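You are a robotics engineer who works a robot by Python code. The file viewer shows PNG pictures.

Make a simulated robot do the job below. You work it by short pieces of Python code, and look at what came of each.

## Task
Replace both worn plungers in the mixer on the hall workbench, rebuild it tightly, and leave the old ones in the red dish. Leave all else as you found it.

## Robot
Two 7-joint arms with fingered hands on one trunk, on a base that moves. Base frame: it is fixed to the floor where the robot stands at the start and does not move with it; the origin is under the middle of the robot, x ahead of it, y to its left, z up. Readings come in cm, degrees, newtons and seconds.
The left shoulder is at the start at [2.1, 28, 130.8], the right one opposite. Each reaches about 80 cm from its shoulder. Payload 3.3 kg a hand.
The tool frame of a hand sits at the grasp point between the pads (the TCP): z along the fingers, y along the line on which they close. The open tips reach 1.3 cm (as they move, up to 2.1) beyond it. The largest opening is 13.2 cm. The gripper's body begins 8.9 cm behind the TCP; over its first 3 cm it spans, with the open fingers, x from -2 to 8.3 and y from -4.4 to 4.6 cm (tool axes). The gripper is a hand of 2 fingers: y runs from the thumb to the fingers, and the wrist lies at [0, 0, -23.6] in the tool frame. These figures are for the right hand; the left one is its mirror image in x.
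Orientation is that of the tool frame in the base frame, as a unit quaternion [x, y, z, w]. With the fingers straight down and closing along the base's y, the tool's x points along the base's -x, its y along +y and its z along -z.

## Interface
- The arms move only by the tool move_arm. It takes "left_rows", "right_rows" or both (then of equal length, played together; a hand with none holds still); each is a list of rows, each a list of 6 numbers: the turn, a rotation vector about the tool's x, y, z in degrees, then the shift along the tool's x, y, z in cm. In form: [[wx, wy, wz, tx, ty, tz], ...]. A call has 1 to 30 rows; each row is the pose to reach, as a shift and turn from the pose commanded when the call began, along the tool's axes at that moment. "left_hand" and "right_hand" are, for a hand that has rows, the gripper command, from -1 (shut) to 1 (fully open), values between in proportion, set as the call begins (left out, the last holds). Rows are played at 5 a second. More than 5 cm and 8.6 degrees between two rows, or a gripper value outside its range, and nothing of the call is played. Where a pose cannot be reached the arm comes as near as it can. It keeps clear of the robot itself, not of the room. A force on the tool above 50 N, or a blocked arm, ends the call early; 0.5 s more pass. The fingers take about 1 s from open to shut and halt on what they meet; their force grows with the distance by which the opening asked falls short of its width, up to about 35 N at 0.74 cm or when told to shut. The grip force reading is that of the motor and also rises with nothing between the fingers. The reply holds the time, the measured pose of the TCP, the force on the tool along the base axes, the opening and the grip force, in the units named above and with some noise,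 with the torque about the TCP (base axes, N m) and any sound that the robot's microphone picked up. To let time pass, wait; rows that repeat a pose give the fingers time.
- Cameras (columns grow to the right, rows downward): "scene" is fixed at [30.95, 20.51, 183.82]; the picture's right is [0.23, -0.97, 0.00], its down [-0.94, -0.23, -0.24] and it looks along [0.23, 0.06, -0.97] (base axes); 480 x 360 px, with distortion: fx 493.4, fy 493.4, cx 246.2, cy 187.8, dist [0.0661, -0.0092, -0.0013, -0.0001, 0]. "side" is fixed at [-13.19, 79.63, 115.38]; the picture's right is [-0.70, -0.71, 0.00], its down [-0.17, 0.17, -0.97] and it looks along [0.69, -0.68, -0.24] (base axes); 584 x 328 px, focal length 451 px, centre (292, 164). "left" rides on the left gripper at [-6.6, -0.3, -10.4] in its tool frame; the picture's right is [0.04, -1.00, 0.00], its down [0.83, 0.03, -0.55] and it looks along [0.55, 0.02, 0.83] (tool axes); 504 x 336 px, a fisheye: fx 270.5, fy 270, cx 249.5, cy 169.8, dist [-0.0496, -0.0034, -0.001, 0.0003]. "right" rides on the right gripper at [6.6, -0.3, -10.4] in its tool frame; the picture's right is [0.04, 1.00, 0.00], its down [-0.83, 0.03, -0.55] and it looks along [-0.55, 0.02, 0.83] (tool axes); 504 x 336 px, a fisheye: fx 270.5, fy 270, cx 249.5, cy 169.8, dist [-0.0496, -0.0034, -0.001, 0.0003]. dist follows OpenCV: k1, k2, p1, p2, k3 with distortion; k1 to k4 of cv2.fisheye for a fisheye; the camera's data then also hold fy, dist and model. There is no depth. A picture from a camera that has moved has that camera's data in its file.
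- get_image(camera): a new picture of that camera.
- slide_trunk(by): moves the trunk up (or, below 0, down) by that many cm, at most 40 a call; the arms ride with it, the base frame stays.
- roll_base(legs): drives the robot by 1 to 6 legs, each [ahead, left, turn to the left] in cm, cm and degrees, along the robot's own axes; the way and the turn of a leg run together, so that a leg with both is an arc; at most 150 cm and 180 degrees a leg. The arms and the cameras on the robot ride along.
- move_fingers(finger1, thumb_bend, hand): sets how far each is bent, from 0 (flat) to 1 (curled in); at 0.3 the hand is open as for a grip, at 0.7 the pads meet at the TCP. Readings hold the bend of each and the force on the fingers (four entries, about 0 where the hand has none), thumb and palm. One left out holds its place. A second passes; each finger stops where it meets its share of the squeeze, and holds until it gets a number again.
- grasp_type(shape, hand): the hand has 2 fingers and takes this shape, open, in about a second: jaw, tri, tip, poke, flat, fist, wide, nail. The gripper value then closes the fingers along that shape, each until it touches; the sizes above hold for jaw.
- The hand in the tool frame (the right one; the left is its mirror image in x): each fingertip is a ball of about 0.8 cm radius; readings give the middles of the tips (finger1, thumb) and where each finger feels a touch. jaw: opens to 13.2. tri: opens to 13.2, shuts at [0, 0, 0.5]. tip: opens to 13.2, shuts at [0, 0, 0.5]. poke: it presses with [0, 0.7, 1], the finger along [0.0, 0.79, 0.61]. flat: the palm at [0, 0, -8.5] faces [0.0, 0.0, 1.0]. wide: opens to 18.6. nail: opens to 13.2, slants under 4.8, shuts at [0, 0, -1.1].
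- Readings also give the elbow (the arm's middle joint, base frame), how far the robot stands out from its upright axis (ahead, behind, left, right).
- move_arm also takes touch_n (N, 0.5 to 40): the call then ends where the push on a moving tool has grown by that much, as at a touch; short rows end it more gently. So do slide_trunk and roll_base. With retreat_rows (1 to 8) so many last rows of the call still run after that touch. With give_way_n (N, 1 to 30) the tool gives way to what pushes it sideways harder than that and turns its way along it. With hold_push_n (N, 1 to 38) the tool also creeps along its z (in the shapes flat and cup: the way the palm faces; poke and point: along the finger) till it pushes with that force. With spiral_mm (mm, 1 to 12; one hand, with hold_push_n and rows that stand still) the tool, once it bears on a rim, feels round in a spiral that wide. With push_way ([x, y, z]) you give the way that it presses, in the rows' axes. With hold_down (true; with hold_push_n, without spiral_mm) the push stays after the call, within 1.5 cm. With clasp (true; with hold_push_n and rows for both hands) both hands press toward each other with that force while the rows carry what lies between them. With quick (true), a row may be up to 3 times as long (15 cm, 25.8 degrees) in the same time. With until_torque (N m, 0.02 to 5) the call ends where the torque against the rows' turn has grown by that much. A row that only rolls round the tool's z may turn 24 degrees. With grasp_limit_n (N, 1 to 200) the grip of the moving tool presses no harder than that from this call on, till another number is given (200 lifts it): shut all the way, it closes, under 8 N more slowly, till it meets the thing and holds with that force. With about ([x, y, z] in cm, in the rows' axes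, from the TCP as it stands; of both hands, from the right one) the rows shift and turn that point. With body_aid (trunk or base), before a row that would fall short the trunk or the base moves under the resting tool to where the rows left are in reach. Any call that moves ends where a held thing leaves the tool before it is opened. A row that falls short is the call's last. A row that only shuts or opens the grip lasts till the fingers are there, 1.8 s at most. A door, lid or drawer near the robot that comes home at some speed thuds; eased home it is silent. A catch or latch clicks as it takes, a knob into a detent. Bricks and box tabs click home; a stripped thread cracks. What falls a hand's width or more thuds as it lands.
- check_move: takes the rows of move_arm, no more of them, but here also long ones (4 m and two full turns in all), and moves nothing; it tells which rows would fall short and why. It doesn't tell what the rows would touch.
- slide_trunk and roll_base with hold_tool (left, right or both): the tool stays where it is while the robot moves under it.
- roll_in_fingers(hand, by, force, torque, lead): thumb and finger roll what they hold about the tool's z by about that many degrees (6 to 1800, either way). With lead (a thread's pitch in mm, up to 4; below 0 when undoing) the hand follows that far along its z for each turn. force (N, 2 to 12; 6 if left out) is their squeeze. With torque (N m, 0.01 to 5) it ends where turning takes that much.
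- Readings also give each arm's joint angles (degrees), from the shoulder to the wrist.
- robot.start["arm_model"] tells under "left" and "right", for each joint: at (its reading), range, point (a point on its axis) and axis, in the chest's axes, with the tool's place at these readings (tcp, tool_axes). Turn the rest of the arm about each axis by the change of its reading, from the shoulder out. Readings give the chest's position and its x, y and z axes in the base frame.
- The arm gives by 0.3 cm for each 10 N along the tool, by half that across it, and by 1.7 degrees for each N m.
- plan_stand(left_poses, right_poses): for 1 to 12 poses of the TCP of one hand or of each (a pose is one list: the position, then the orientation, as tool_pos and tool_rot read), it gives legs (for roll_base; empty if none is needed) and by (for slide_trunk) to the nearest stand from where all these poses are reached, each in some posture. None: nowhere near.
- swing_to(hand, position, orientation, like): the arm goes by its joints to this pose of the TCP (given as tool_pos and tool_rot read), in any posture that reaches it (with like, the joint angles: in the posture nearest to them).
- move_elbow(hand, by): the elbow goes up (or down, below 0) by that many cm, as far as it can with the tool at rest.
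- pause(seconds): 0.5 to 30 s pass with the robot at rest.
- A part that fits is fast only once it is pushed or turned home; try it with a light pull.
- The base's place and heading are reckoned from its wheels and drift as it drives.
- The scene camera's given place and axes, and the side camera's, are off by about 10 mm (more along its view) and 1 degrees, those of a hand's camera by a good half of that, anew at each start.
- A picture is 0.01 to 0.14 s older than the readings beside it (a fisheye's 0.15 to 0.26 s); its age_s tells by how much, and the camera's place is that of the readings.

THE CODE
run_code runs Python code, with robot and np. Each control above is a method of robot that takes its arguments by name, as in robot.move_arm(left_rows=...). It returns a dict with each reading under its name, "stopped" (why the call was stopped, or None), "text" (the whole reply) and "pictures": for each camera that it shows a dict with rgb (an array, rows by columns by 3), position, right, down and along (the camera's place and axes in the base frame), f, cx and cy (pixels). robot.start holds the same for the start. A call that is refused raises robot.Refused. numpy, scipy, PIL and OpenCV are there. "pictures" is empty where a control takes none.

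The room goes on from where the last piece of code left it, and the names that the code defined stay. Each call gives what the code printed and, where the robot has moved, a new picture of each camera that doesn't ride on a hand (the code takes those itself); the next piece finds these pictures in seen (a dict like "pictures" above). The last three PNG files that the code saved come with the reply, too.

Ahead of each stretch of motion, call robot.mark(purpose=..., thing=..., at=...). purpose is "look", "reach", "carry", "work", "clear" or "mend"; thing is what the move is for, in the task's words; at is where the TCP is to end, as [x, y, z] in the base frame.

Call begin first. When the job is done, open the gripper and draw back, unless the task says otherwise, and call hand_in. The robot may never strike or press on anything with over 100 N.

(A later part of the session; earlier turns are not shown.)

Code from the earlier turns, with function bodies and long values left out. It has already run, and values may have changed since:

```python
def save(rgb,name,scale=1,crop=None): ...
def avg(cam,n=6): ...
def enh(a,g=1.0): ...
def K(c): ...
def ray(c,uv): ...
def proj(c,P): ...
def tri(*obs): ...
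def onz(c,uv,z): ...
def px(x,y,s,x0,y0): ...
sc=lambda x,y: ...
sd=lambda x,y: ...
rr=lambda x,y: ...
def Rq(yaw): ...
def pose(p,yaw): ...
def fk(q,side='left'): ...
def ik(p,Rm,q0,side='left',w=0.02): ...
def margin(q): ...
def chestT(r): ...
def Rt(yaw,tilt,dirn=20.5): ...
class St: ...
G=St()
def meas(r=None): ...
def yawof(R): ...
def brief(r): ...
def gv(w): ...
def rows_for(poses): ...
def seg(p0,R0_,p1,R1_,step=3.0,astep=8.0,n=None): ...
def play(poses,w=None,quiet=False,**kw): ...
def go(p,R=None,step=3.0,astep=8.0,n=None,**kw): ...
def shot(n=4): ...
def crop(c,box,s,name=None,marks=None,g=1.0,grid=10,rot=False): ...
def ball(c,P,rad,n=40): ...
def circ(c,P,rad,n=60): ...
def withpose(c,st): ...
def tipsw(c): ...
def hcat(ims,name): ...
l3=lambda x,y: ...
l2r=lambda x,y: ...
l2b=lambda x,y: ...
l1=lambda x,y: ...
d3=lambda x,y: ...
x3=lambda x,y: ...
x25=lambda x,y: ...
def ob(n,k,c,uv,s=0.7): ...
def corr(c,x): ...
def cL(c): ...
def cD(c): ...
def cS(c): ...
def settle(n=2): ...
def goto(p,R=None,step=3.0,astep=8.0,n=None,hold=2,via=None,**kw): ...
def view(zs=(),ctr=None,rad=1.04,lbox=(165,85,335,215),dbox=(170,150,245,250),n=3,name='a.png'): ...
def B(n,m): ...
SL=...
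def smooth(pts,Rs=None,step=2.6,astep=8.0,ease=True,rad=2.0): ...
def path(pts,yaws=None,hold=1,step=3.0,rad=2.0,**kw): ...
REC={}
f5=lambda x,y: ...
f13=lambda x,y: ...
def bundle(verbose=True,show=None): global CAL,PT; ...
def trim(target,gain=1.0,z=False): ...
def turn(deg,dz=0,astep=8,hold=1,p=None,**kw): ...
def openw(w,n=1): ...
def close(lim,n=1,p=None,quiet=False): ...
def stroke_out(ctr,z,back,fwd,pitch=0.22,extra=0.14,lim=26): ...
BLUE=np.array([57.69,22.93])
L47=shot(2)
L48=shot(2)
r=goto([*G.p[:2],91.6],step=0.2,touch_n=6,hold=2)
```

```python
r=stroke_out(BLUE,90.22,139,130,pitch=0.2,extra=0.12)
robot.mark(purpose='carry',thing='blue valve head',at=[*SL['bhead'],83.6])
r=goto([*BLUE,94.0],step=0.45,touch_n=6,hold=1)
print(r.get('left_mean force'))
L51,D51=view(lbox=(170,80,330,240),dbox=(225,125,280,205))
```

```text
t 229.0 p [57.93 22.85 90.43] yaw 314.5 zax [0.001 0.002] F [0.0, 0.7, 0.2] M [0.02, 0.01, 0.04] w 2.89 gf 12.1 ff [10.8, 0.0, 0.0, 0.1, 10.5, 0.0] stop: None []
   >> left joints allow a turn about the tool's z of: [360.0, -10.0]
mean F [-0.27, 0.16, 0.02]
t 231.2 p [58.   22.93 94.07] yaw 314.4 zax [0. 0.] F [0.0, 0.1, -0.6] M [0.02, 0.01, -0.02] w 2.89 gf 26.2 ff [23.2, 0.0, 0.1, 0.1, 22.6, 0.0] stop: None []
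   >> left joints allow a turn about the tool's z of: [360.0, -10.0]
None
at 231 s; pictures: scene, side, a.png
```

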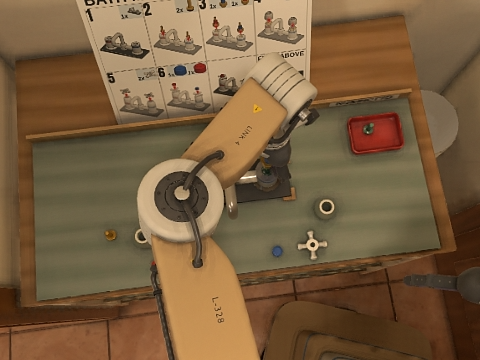

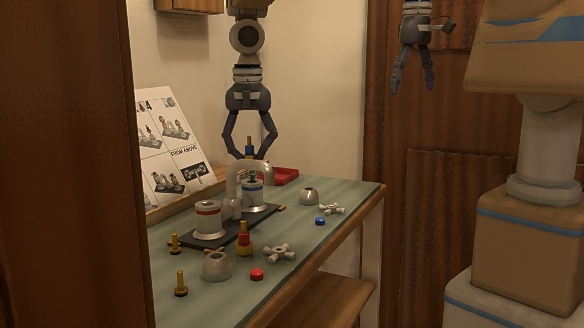

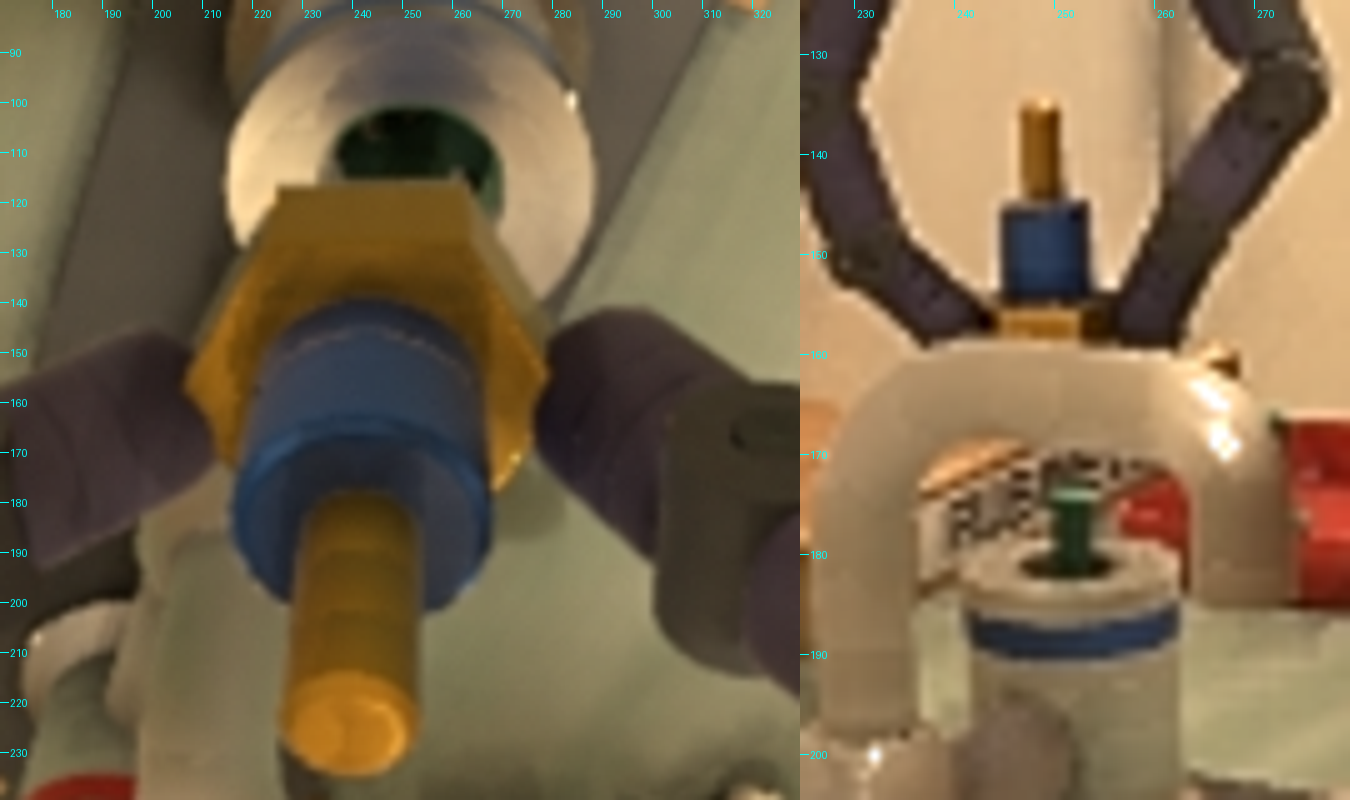

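```python
G.p=G.p+np.array([0.25,0.13,0])
RES=[]
def play(poses,w=None,quiet=False,**kw):
    a=dict(left_rows=rows_for(poses));a.update(kw)
    if w is not None: a['left_hand']=gv(w)
    p0=G.p.copy()
    r=robot.move_arm(**a);G.r=r;pm,Rm=meas(r)
    st=r['stopped']
    if st and "row's line" in st:
        pl=[p0]+[np.array(p,float) for p,_ in poses];best=None
        for i in range(len(poses)):
            a_,b_=pl[i],pl[i+1];L=np.sum((b_-a_)**2)
            t=0 if L<1e-9 else np.clip((pm-a_)@(b_-a_)/L,0,1);q=a_+t*(b_-a_);e=np.linalg.norm(q-pm)
            if best is None or e<best[0]: best=(e,q,poses[i][1])
        G.p,G.R=best[1],best[2]
    elif st: G.p,G.R=pm,Rm
    elif any(k in kw for k in('hold_push_n','give_way_n')):
        G.p,G.R=np.array([*poses[-1][0][:2],pm[2]]),poses[-1][1]
    else:
        G.p,G.R=np.array(poses[-1][0],float),poses[-1][1];RES.append(pm-G.p)
    if not quiet: brief(r)
    return r
def brief(r):
    p,R=meas(r)
    print('t',r['t'],'p',p,'err',(p-G.p).round(2),'yaw %.1f'%yawof(R),'zax',R.as_matrix()[:2,2].round(3),'F',r['left_contact_force'],r.get('left_mean force',''),'M',r['left_moment'],'w',r['left_gripper_width'],'gf',r['left_grip_force'],'tips',[t[1] for t in r['left_fingertips']])
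    known=('t:','left','right','trunk','robot x','stands','chest')
    for ln in r['text'].split('\n'):
        if ln and not ln.startswith(known): print('   >>',ln)
s=SL['bhead']
r=path([[*(s*.5+BLUE*.5),94.2],[*s,91.5],[*s,84.5]],[290,265,246.5],hold=1)
r=goto([*s,83.0],step=0.2,hold=0,touch_n=1.5)
REC['bhead']=meas()[0]
L52,D52=view(lbox=(170,80,330,240),dbox=(255,160,335,245))
```

```text
t 233.8 p [50.29 16.51 84.35] err [-0.05 -0.18 -0.15] yaw 246.8 zax [-0.001  0.002] F [0.2, -0.5, -1.8]  M [0.0, 0.04, -0.01] w 2.92 gf 26.2 tips [2.1, -2.11]
t 235.7 p [50.22 16.55 83.45] err [-0.12 -0.14  0.  ] yaw 246.8 zax [0. 0.] F [-0.4, 0.6, 0.1]  M [-0.01, -0.03, 0.02] w 2.93 gf 25.9 tips [2.1, -2.11]
   >> stopped in row 7 (left hand): the force on the tool changed by as much as was asked; the commanded pose now lies on the row's line, as far along as the tool got
at 236 s; pictures: scene, side, a.png
```

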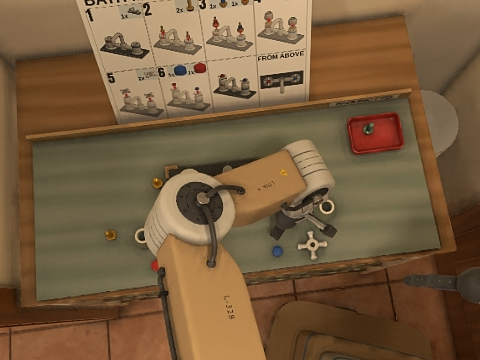

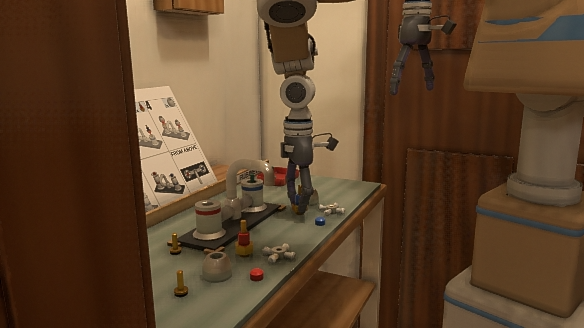

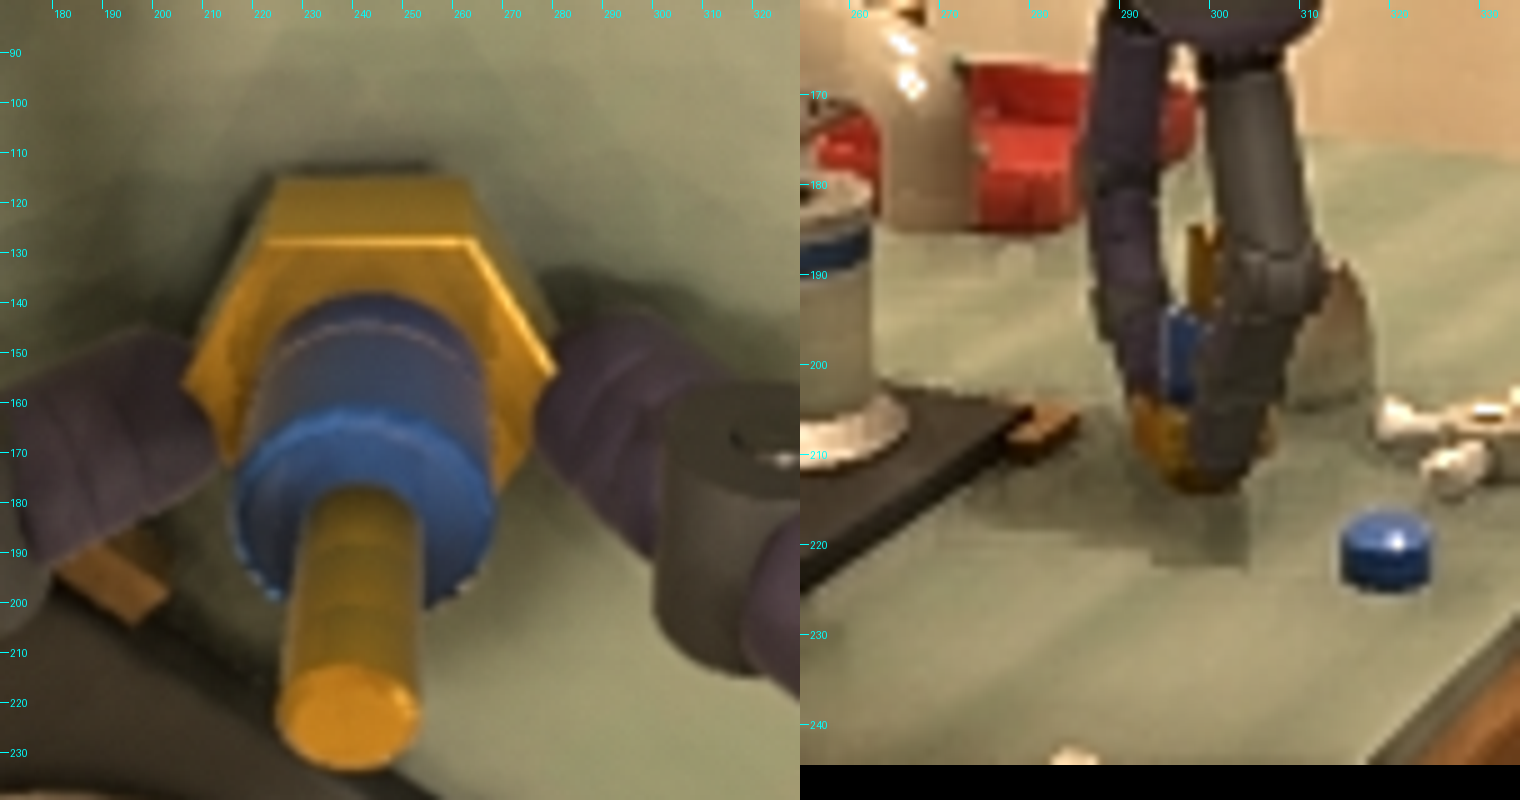

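```python
s=SL['bhead']
robot.mark(purpose='clear',thing='blue valve head',at=[*s,90])
r=openw(4.4,n=2)
L53=shot(3)
robot.mark(purpose='reach',thing='worn plunger in the blue tap',at=[*BLUE,89.8])
r=path([[*s,90],[*(s*.9+BLUE*.1),91.5]],[246,238],hold=0,quiet=True)
r=path([[*(s*.3+BLUE*.7),93.5],[*BLUE,93.5],[*BLUE,91.6]],[195,168,168],hold=2,rad=1.5,w=1.7)
L54,D54=view((89.8,),BLUE,.42,lbox=(190,100,310,210),dbox=(225,145,280,195))
crop(L53,(170,80,330,240),5,'b.png')
```

```text
t 241.7 p [57.7  22.87 91.61] err [ 0.01 -0.06  0.01] yaw 167.8 zax [-0.004 -0.004] F [0.7, -0.2, -0.3] [-0.19, 0.3, 0.1] M [-0.02, -0.03, -0.03] w 1.76 gf 0.1 tips [1.53, -1.77]
at 242 s; pictures: scene, side, a.png, b.png
```

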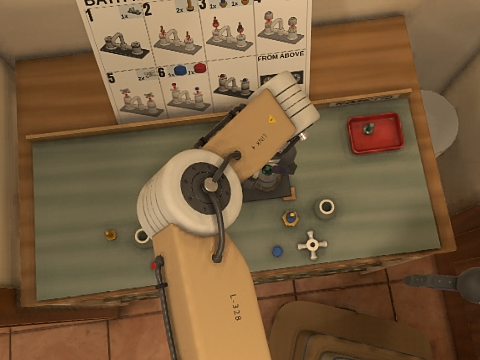

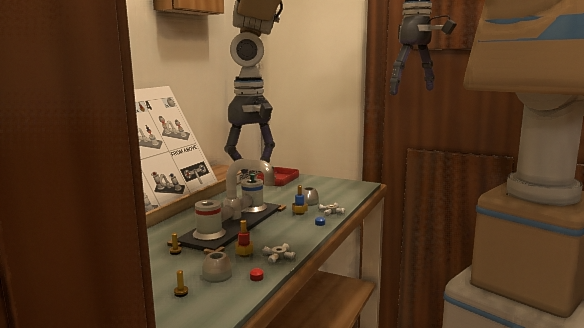

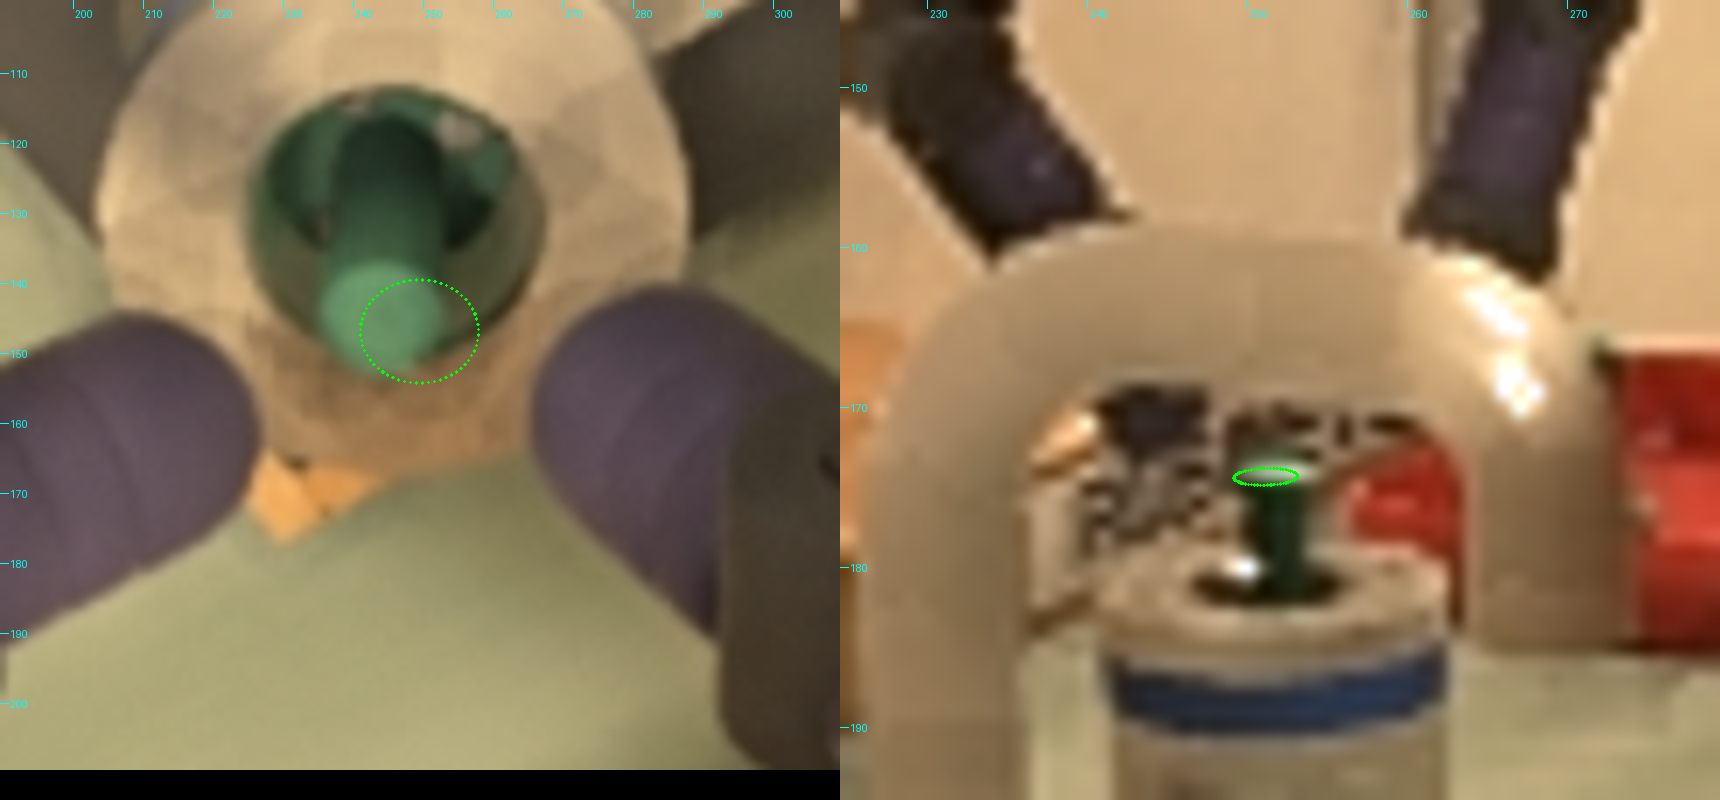

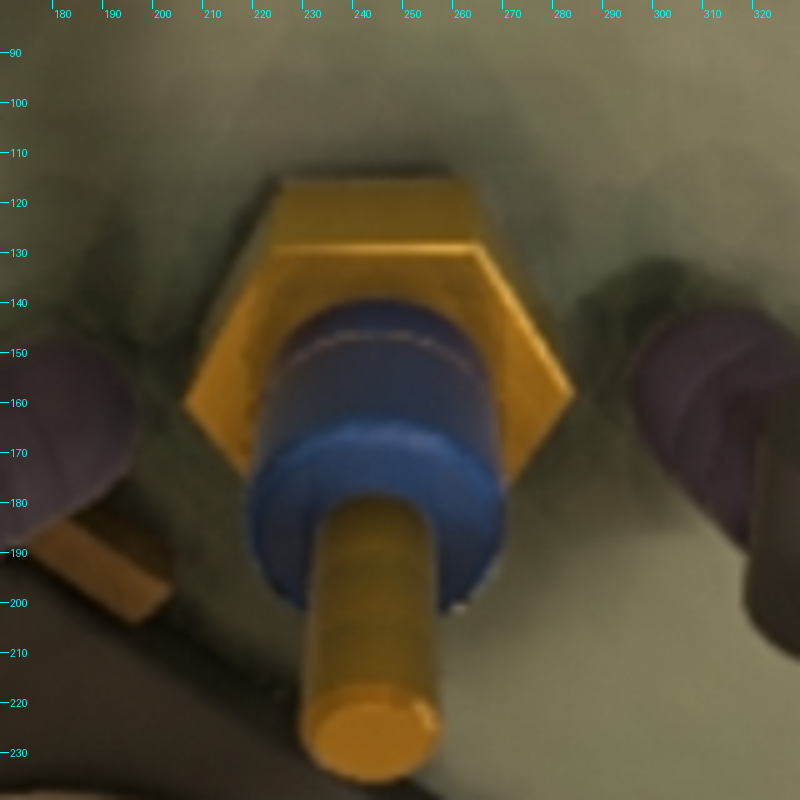

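```python
r=goto([57.66,22.86,89.82],step=0.7,hold=4)
L55=shot(3)
r=close(8,n=4)
robot.mark(purpose='carry',thing='worn plunger from the blue tap',at=[72.5,0.5,84.8])
r=goto([*G.p[:2],92.8],step=0.5,touch_n=6,hold=1)
L56,D56=view(lbox=(190,90,310,210),dbox=(225,145,280,195))
c=cL(L55);crop(c,(190,100,310,210),7,'b.png',[circ(c,[*BLUE,88.2],1.17),circ(c,[*BLUE,88.2],2.3),circ(c,[*BLUE,89.8],.42)])
```

```text
t 243.2 p [57.65 22.84 89.78] err [-0.01 -0.02 -0.04] yaw 167.9 zax [-0.004 -0.004] F [-0.2, 0.7, 0.0] [0.2, -0.14, -0.26] M [0.0, 0.03, 0.02] w 1.76 gf 0.0 tips [1.53, -1.77]
t 245.0 p [57.65 22.84 89.77] err [-0.01 -0.02 -0.05] yaw 167.9 zax [-0.004 -0.004] F [1.1, 0.2, 0.7] [0.07, 0.11, 0.34] M [0.0, 0.03, -0.01] w 0.66 gf 7.9 tips [0.99, -1.1]
t 246.6 p [57.72 22.74 92.88] err [ 0.06 -0.12  0.08] yaw 167.9 zax [-0.002 -0.004] F [-0.2, -0.6, 0.3]  M [0.0, 0.0, -0.01] w 0.66 gf 8.4 tips [0.99, -1.1]
at 247 s; pictures: scene, side, a.png, b.png
```

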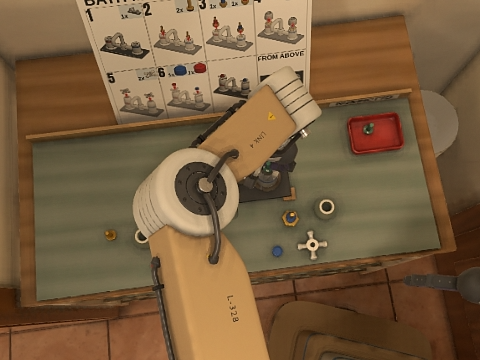

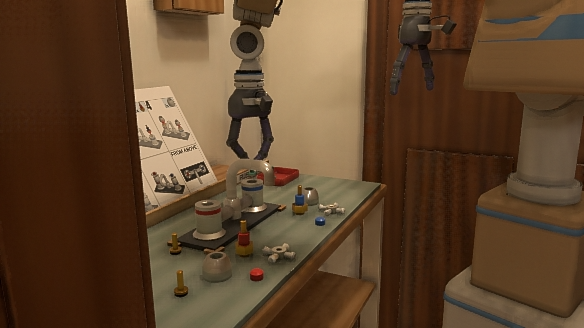

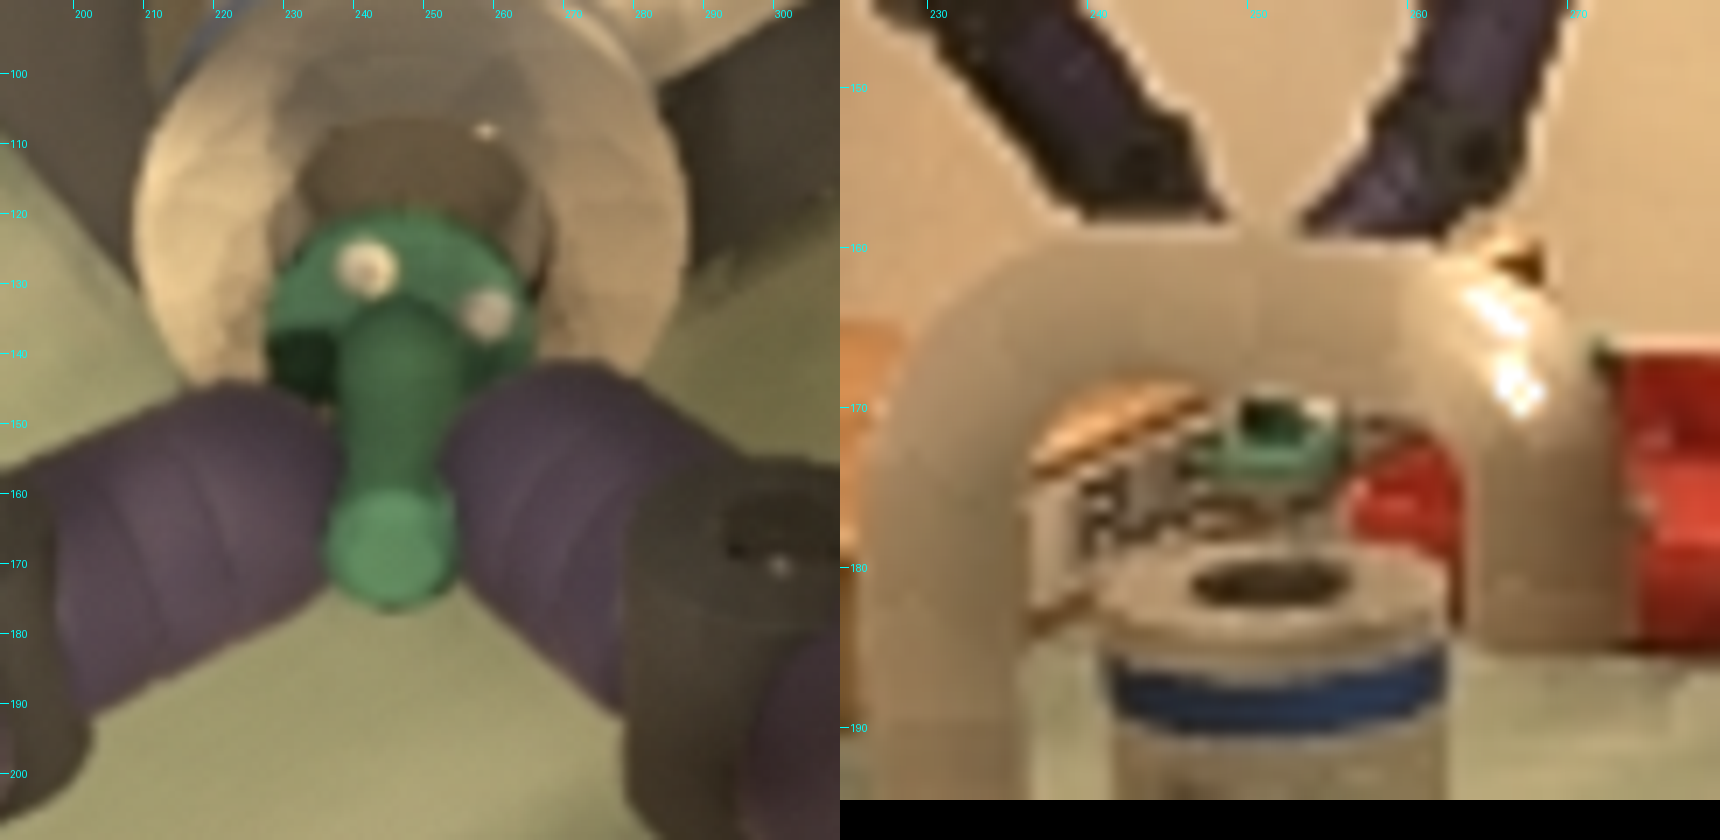

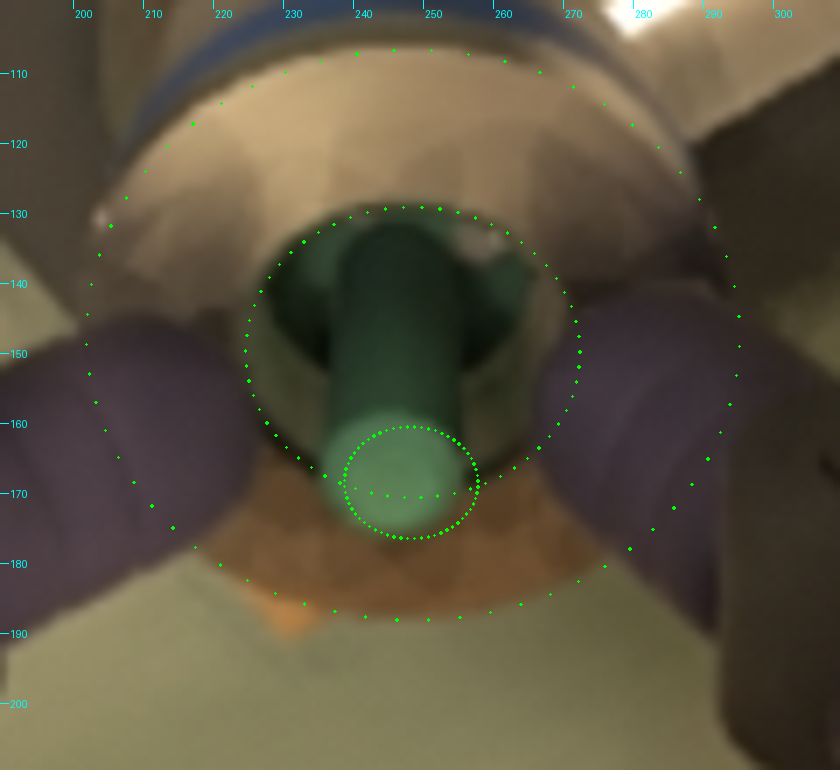

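```python
BLUE=np.array([57.64,22.85])
dp2=B(68.0,-24.6);Rd2=Rt(166,31,-14)
pts=[[*BLUE+[0.5,-0.5],96.5],[65,11,96],[*dp2+[-.5,.5],92],[*dp2,86.0]]
Rs=[Rt(168,4,-12),Rt(167,22,-14),Rd2,Rd2]
print(robot.check_move(left_rows=rows_for(smooth([G.p]+pts,[G.R]+Rs,step=3.0,rad=2.5)[:30]))['text'])
r=path(pts,Rs,rad=2.5,hold=1)
L57=shot(2);crop(L57,(100,0,400,220),4,'l.png',g=1.3)
```

```text
every row is in reach
left fingertips at the last pose, as now bent (base frame): [[72.3, -0.3, 85.6], [72.8, 1.7, 85.7]]
t 250.3 p [72.47  0.61 85.97] err [ 0.16 -0.16 -0.03] yaw 166.3 zax [ 0.502 -0.122] F [-1.3, -0.1, -0.6]  M [0.02, 0.01, 0.01] w 0.66 gf 7.8 tips [0.99, -1.1]
at 250 s; pictures: scene, side, l.png
```

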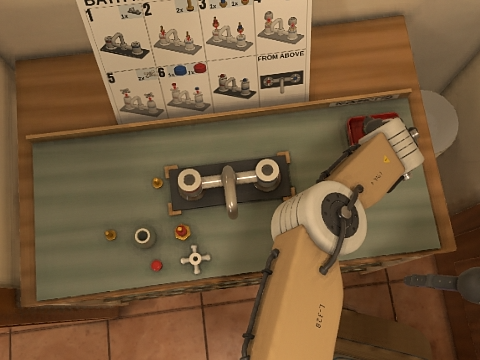

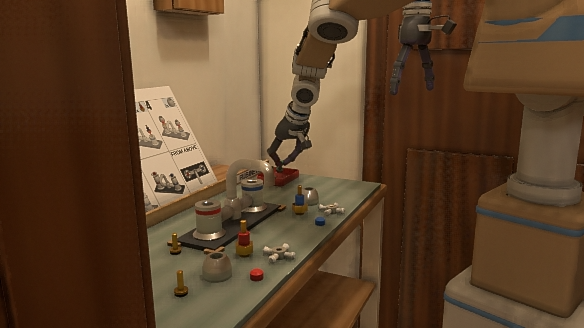

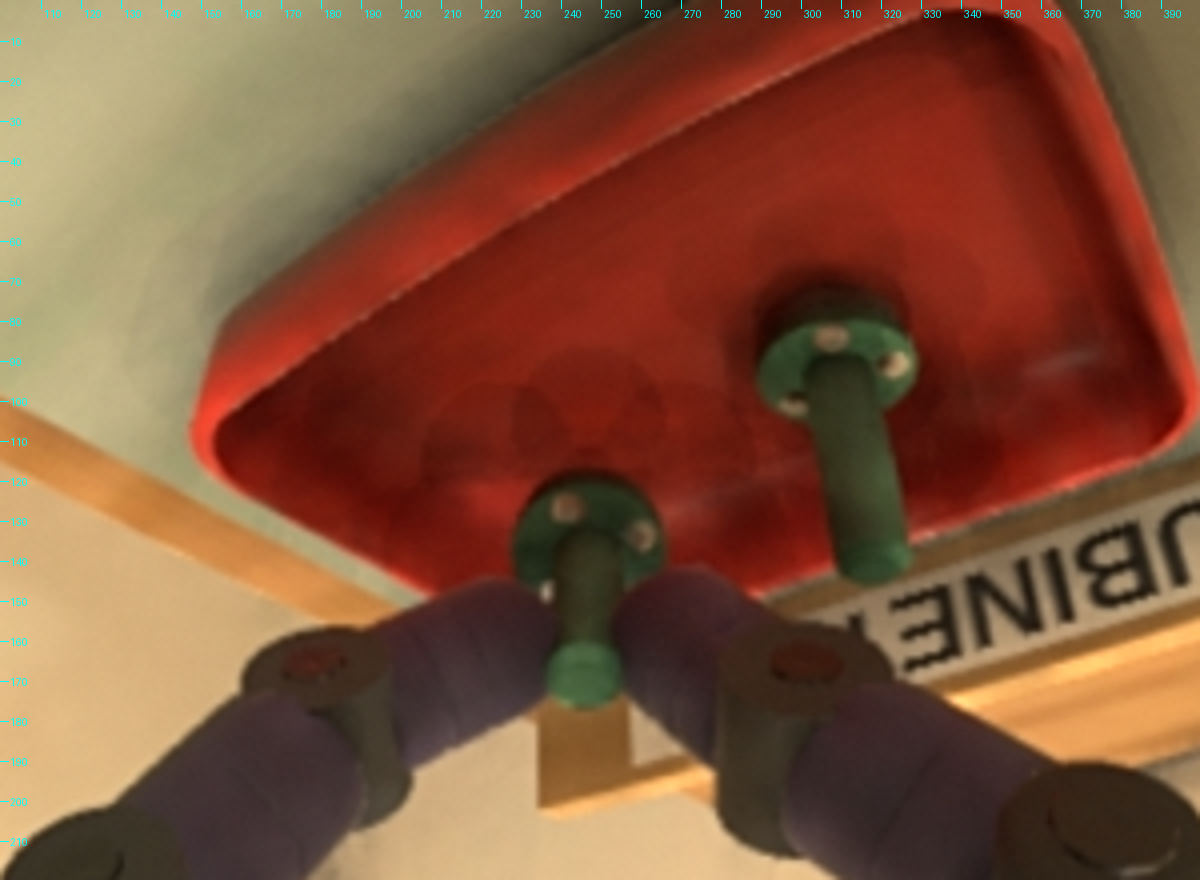

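```python
r=goto([*dp2,84.4],step=0.25,hold=0,touch_n=1.5)
robot.mark(purpose='clear',thing='worn plunger from the blue tap',at=[*dp2,90])
r=openw(2.4,n=3)
L58=shot(2)
P1=np.array([51.58,45.04]);P2=np.array([38.86,51.45])
robot.mark(purpose='reach',thing='first new plunger',at=[*P1,84.7])
pts=[[*dp2+[-1.5,.5],92],[63,17,99.5],[54,39,98],[*P1,93],[*P1,87.0]]
Rs=[Rd2,Rt(158,12,-14),Rq(138),Rq(135),Rq(135)]
r=path(pts,Rs,rad=3,hold=4,step=3.6,w=1.9)
L59,D59=view((84.75,),P1,.42,lbox=(190,90,310,210),dbox=(150,205,205,260))
crop(L58,(100,0,400,220),3,'l.png',g=1.3)
```

```text
t 252.1 p [72.37  0.75 84.95] err [ 0.06 -0.02  0.  ] yaw 166.3 zax [ 0.502 -0.122] F [0.1, 0.4, 0.5]  M [-0.01, 0.0, 0.0] w 0.66 gf 8.0 tips [0.99, -1.1]
   >> stopped in row 7 (left hand): the force on the tool changed by as much as was asked; the commanded pose now lies on the row's line, as far along as the tool got
t 259.2 p [51.51 45.   87.04] err [-0.07 -0.04  0.04] yaw 135.1 zax [ 0.001 -0.003] F [0.2, -0.5, 0.9] [-0.08, -0.11, -0.01] M [-0.01, 0.01, -0.01] w 1.8 gf 0.0 tips [1.68, -1.75]
at 259 s; pictures: scene, side, a.png, l.png
```

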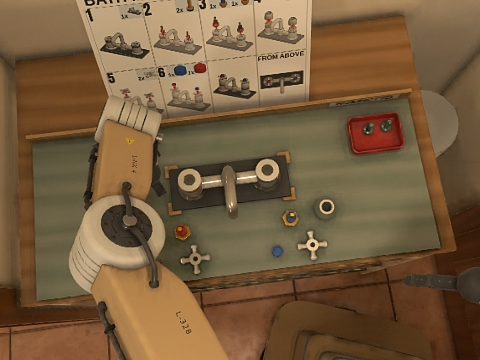

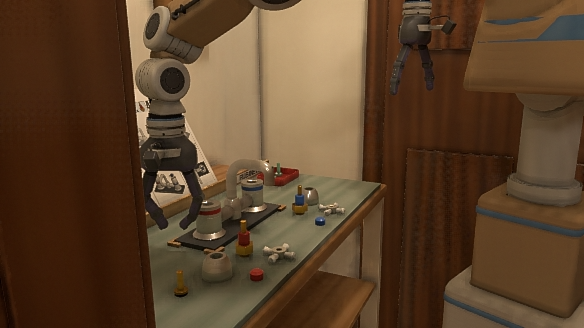

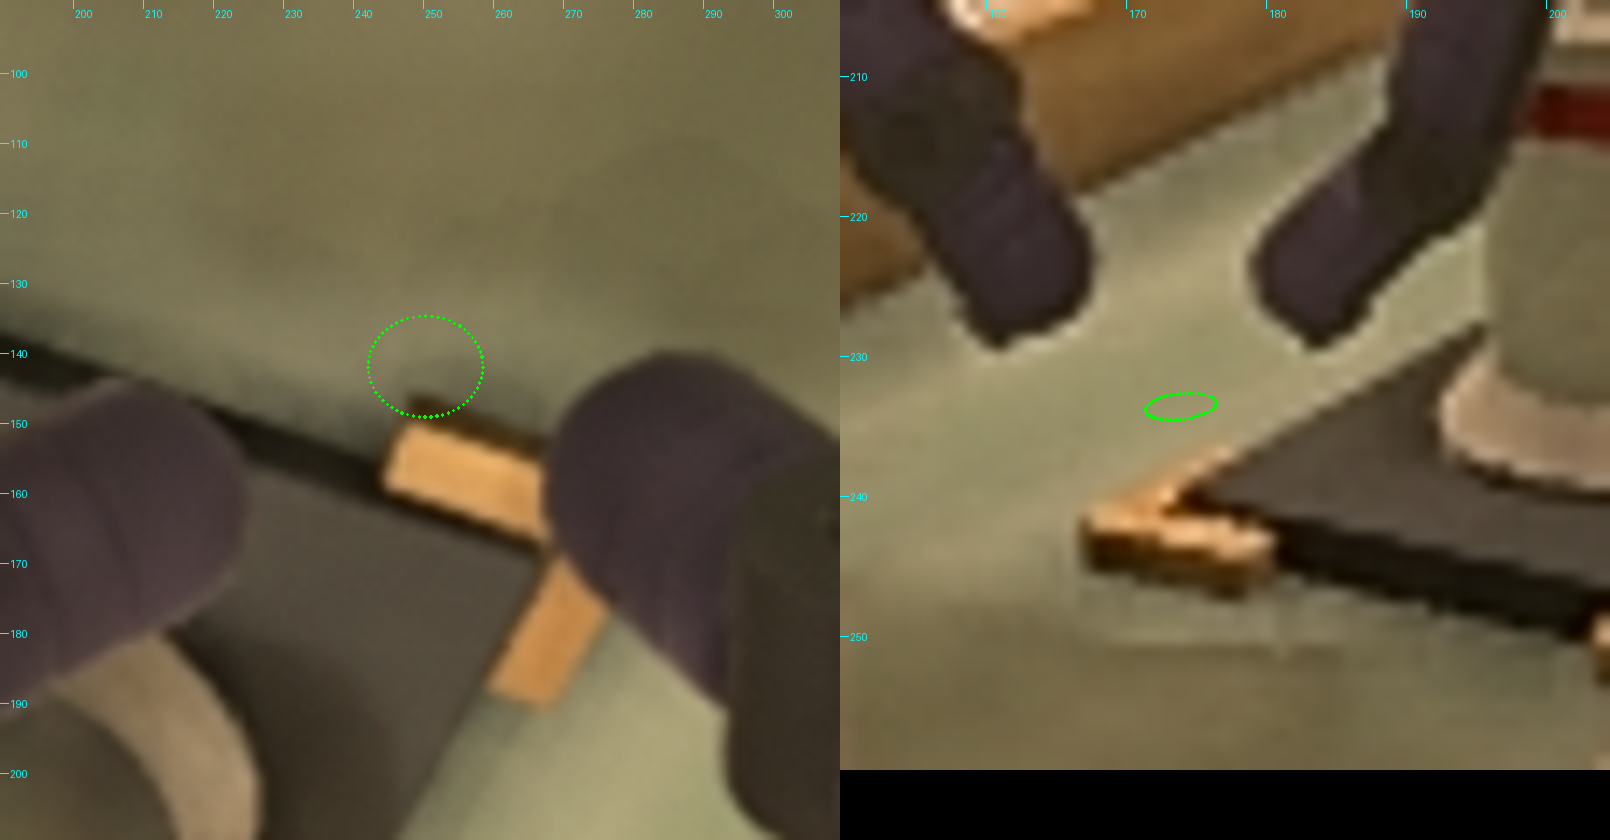

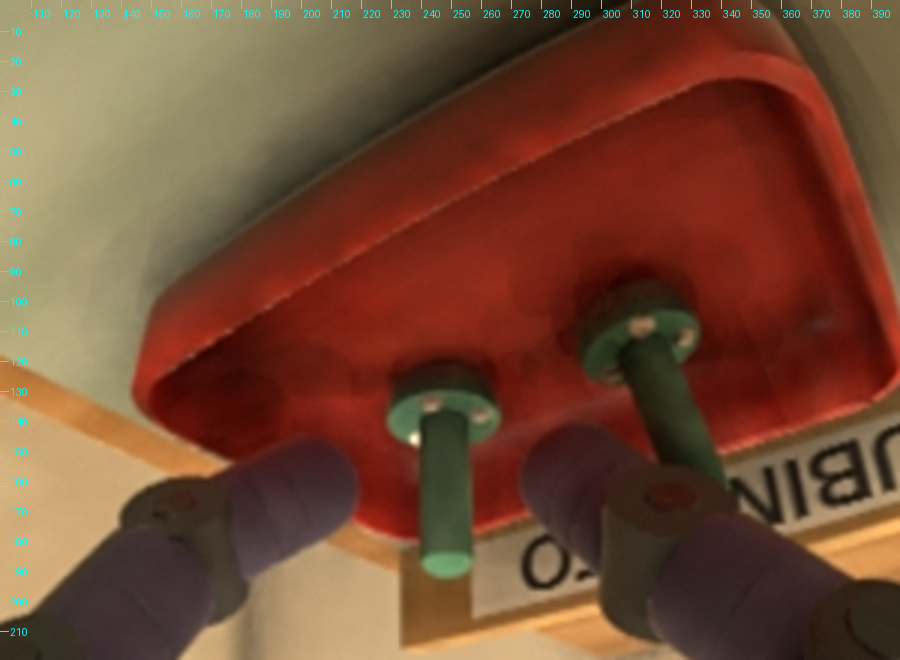

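```python
print(r['text'])
save(enh(L59['rgb'],1.2),'l.png',3)
S1=avg('scene',3);save(enh(S1['rgb'],1.4),'a.png',3)
save(enh(D59['rgb'],1.5),'b.png',5,(120,130,390,328))
```

```text
t: 259.2
left_tool_pos: [51.51, 45.0, 87.04]
left_tool_rot: [0.924, -0.382, 0.001, 0.001]
left_contact_force: [0.2, -0.5, 0.9]
left_mean force: [-0.08, -0.11, -0.01]
left_moment: [-0.01, 0.01, -0.01]
left_gripper_width: 1.8
left_grip_force: 0.0
left_shape: jaw
left_bend: [0.65, 0.65]
left_finger forces: [0.0, 0.0, 0.0, 0.0, 0.0, 0.0]
left_fingertips: [[0.03, 1.68, 0.49], [0.02, -1.75, 0.52]]
left_joint angles: [83.0, 51.2, -122.0, 46.5, -57.4, 21.2, -42.0]
left_elbow: [33.83, 36.36, 126.35]
right_tool_pos: [40.29, -9.5, 106.87]
right_tool_rot: [-0.001, 1.0, -0.001, -0.001]
right_contact_force: [-0.3, 0.3, -0.5]
right_mean force: [0.1, 0.1, -0.33]
right_moment: [0.01, 0.0, 0.0]
right_gripper_width: 13.19
right_grip_force: 0.0
right_shape: jaw
right_bend: [0.3, 0.3]
right_finger forces: [0.1, 0.1, 0.1, 0.0, 0.0, 0.0]
right_fingertips: [[-0.02, 7.36, 0.45], [0.0, -7.42, 0.45]]
right_joint angles: [108.0, -15.6, -91.4, 90.0, -83.7, 16.8, 106.3]
right_elbow: [40.12, -30.1, 138.71]
left joints allow a turn about the tool's z of: [140.0, -260.0]
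trunk travel left (down, up): [-58.6, 17.5]
robot x, y, heading: [12.04, -12.4, 0.2]
stands out: [44.5, 29.0, 65.1, 34.1]
chest position: [12.55, -12.45, 130.52]
chest axes: [[1.0, 0.0013, -0.0097], [-0.0013, 1.0, -0.0027], [0.0097, 0.0027, 0.9999]]
at 259 s; pictures: l.png, a.png, b.png
```

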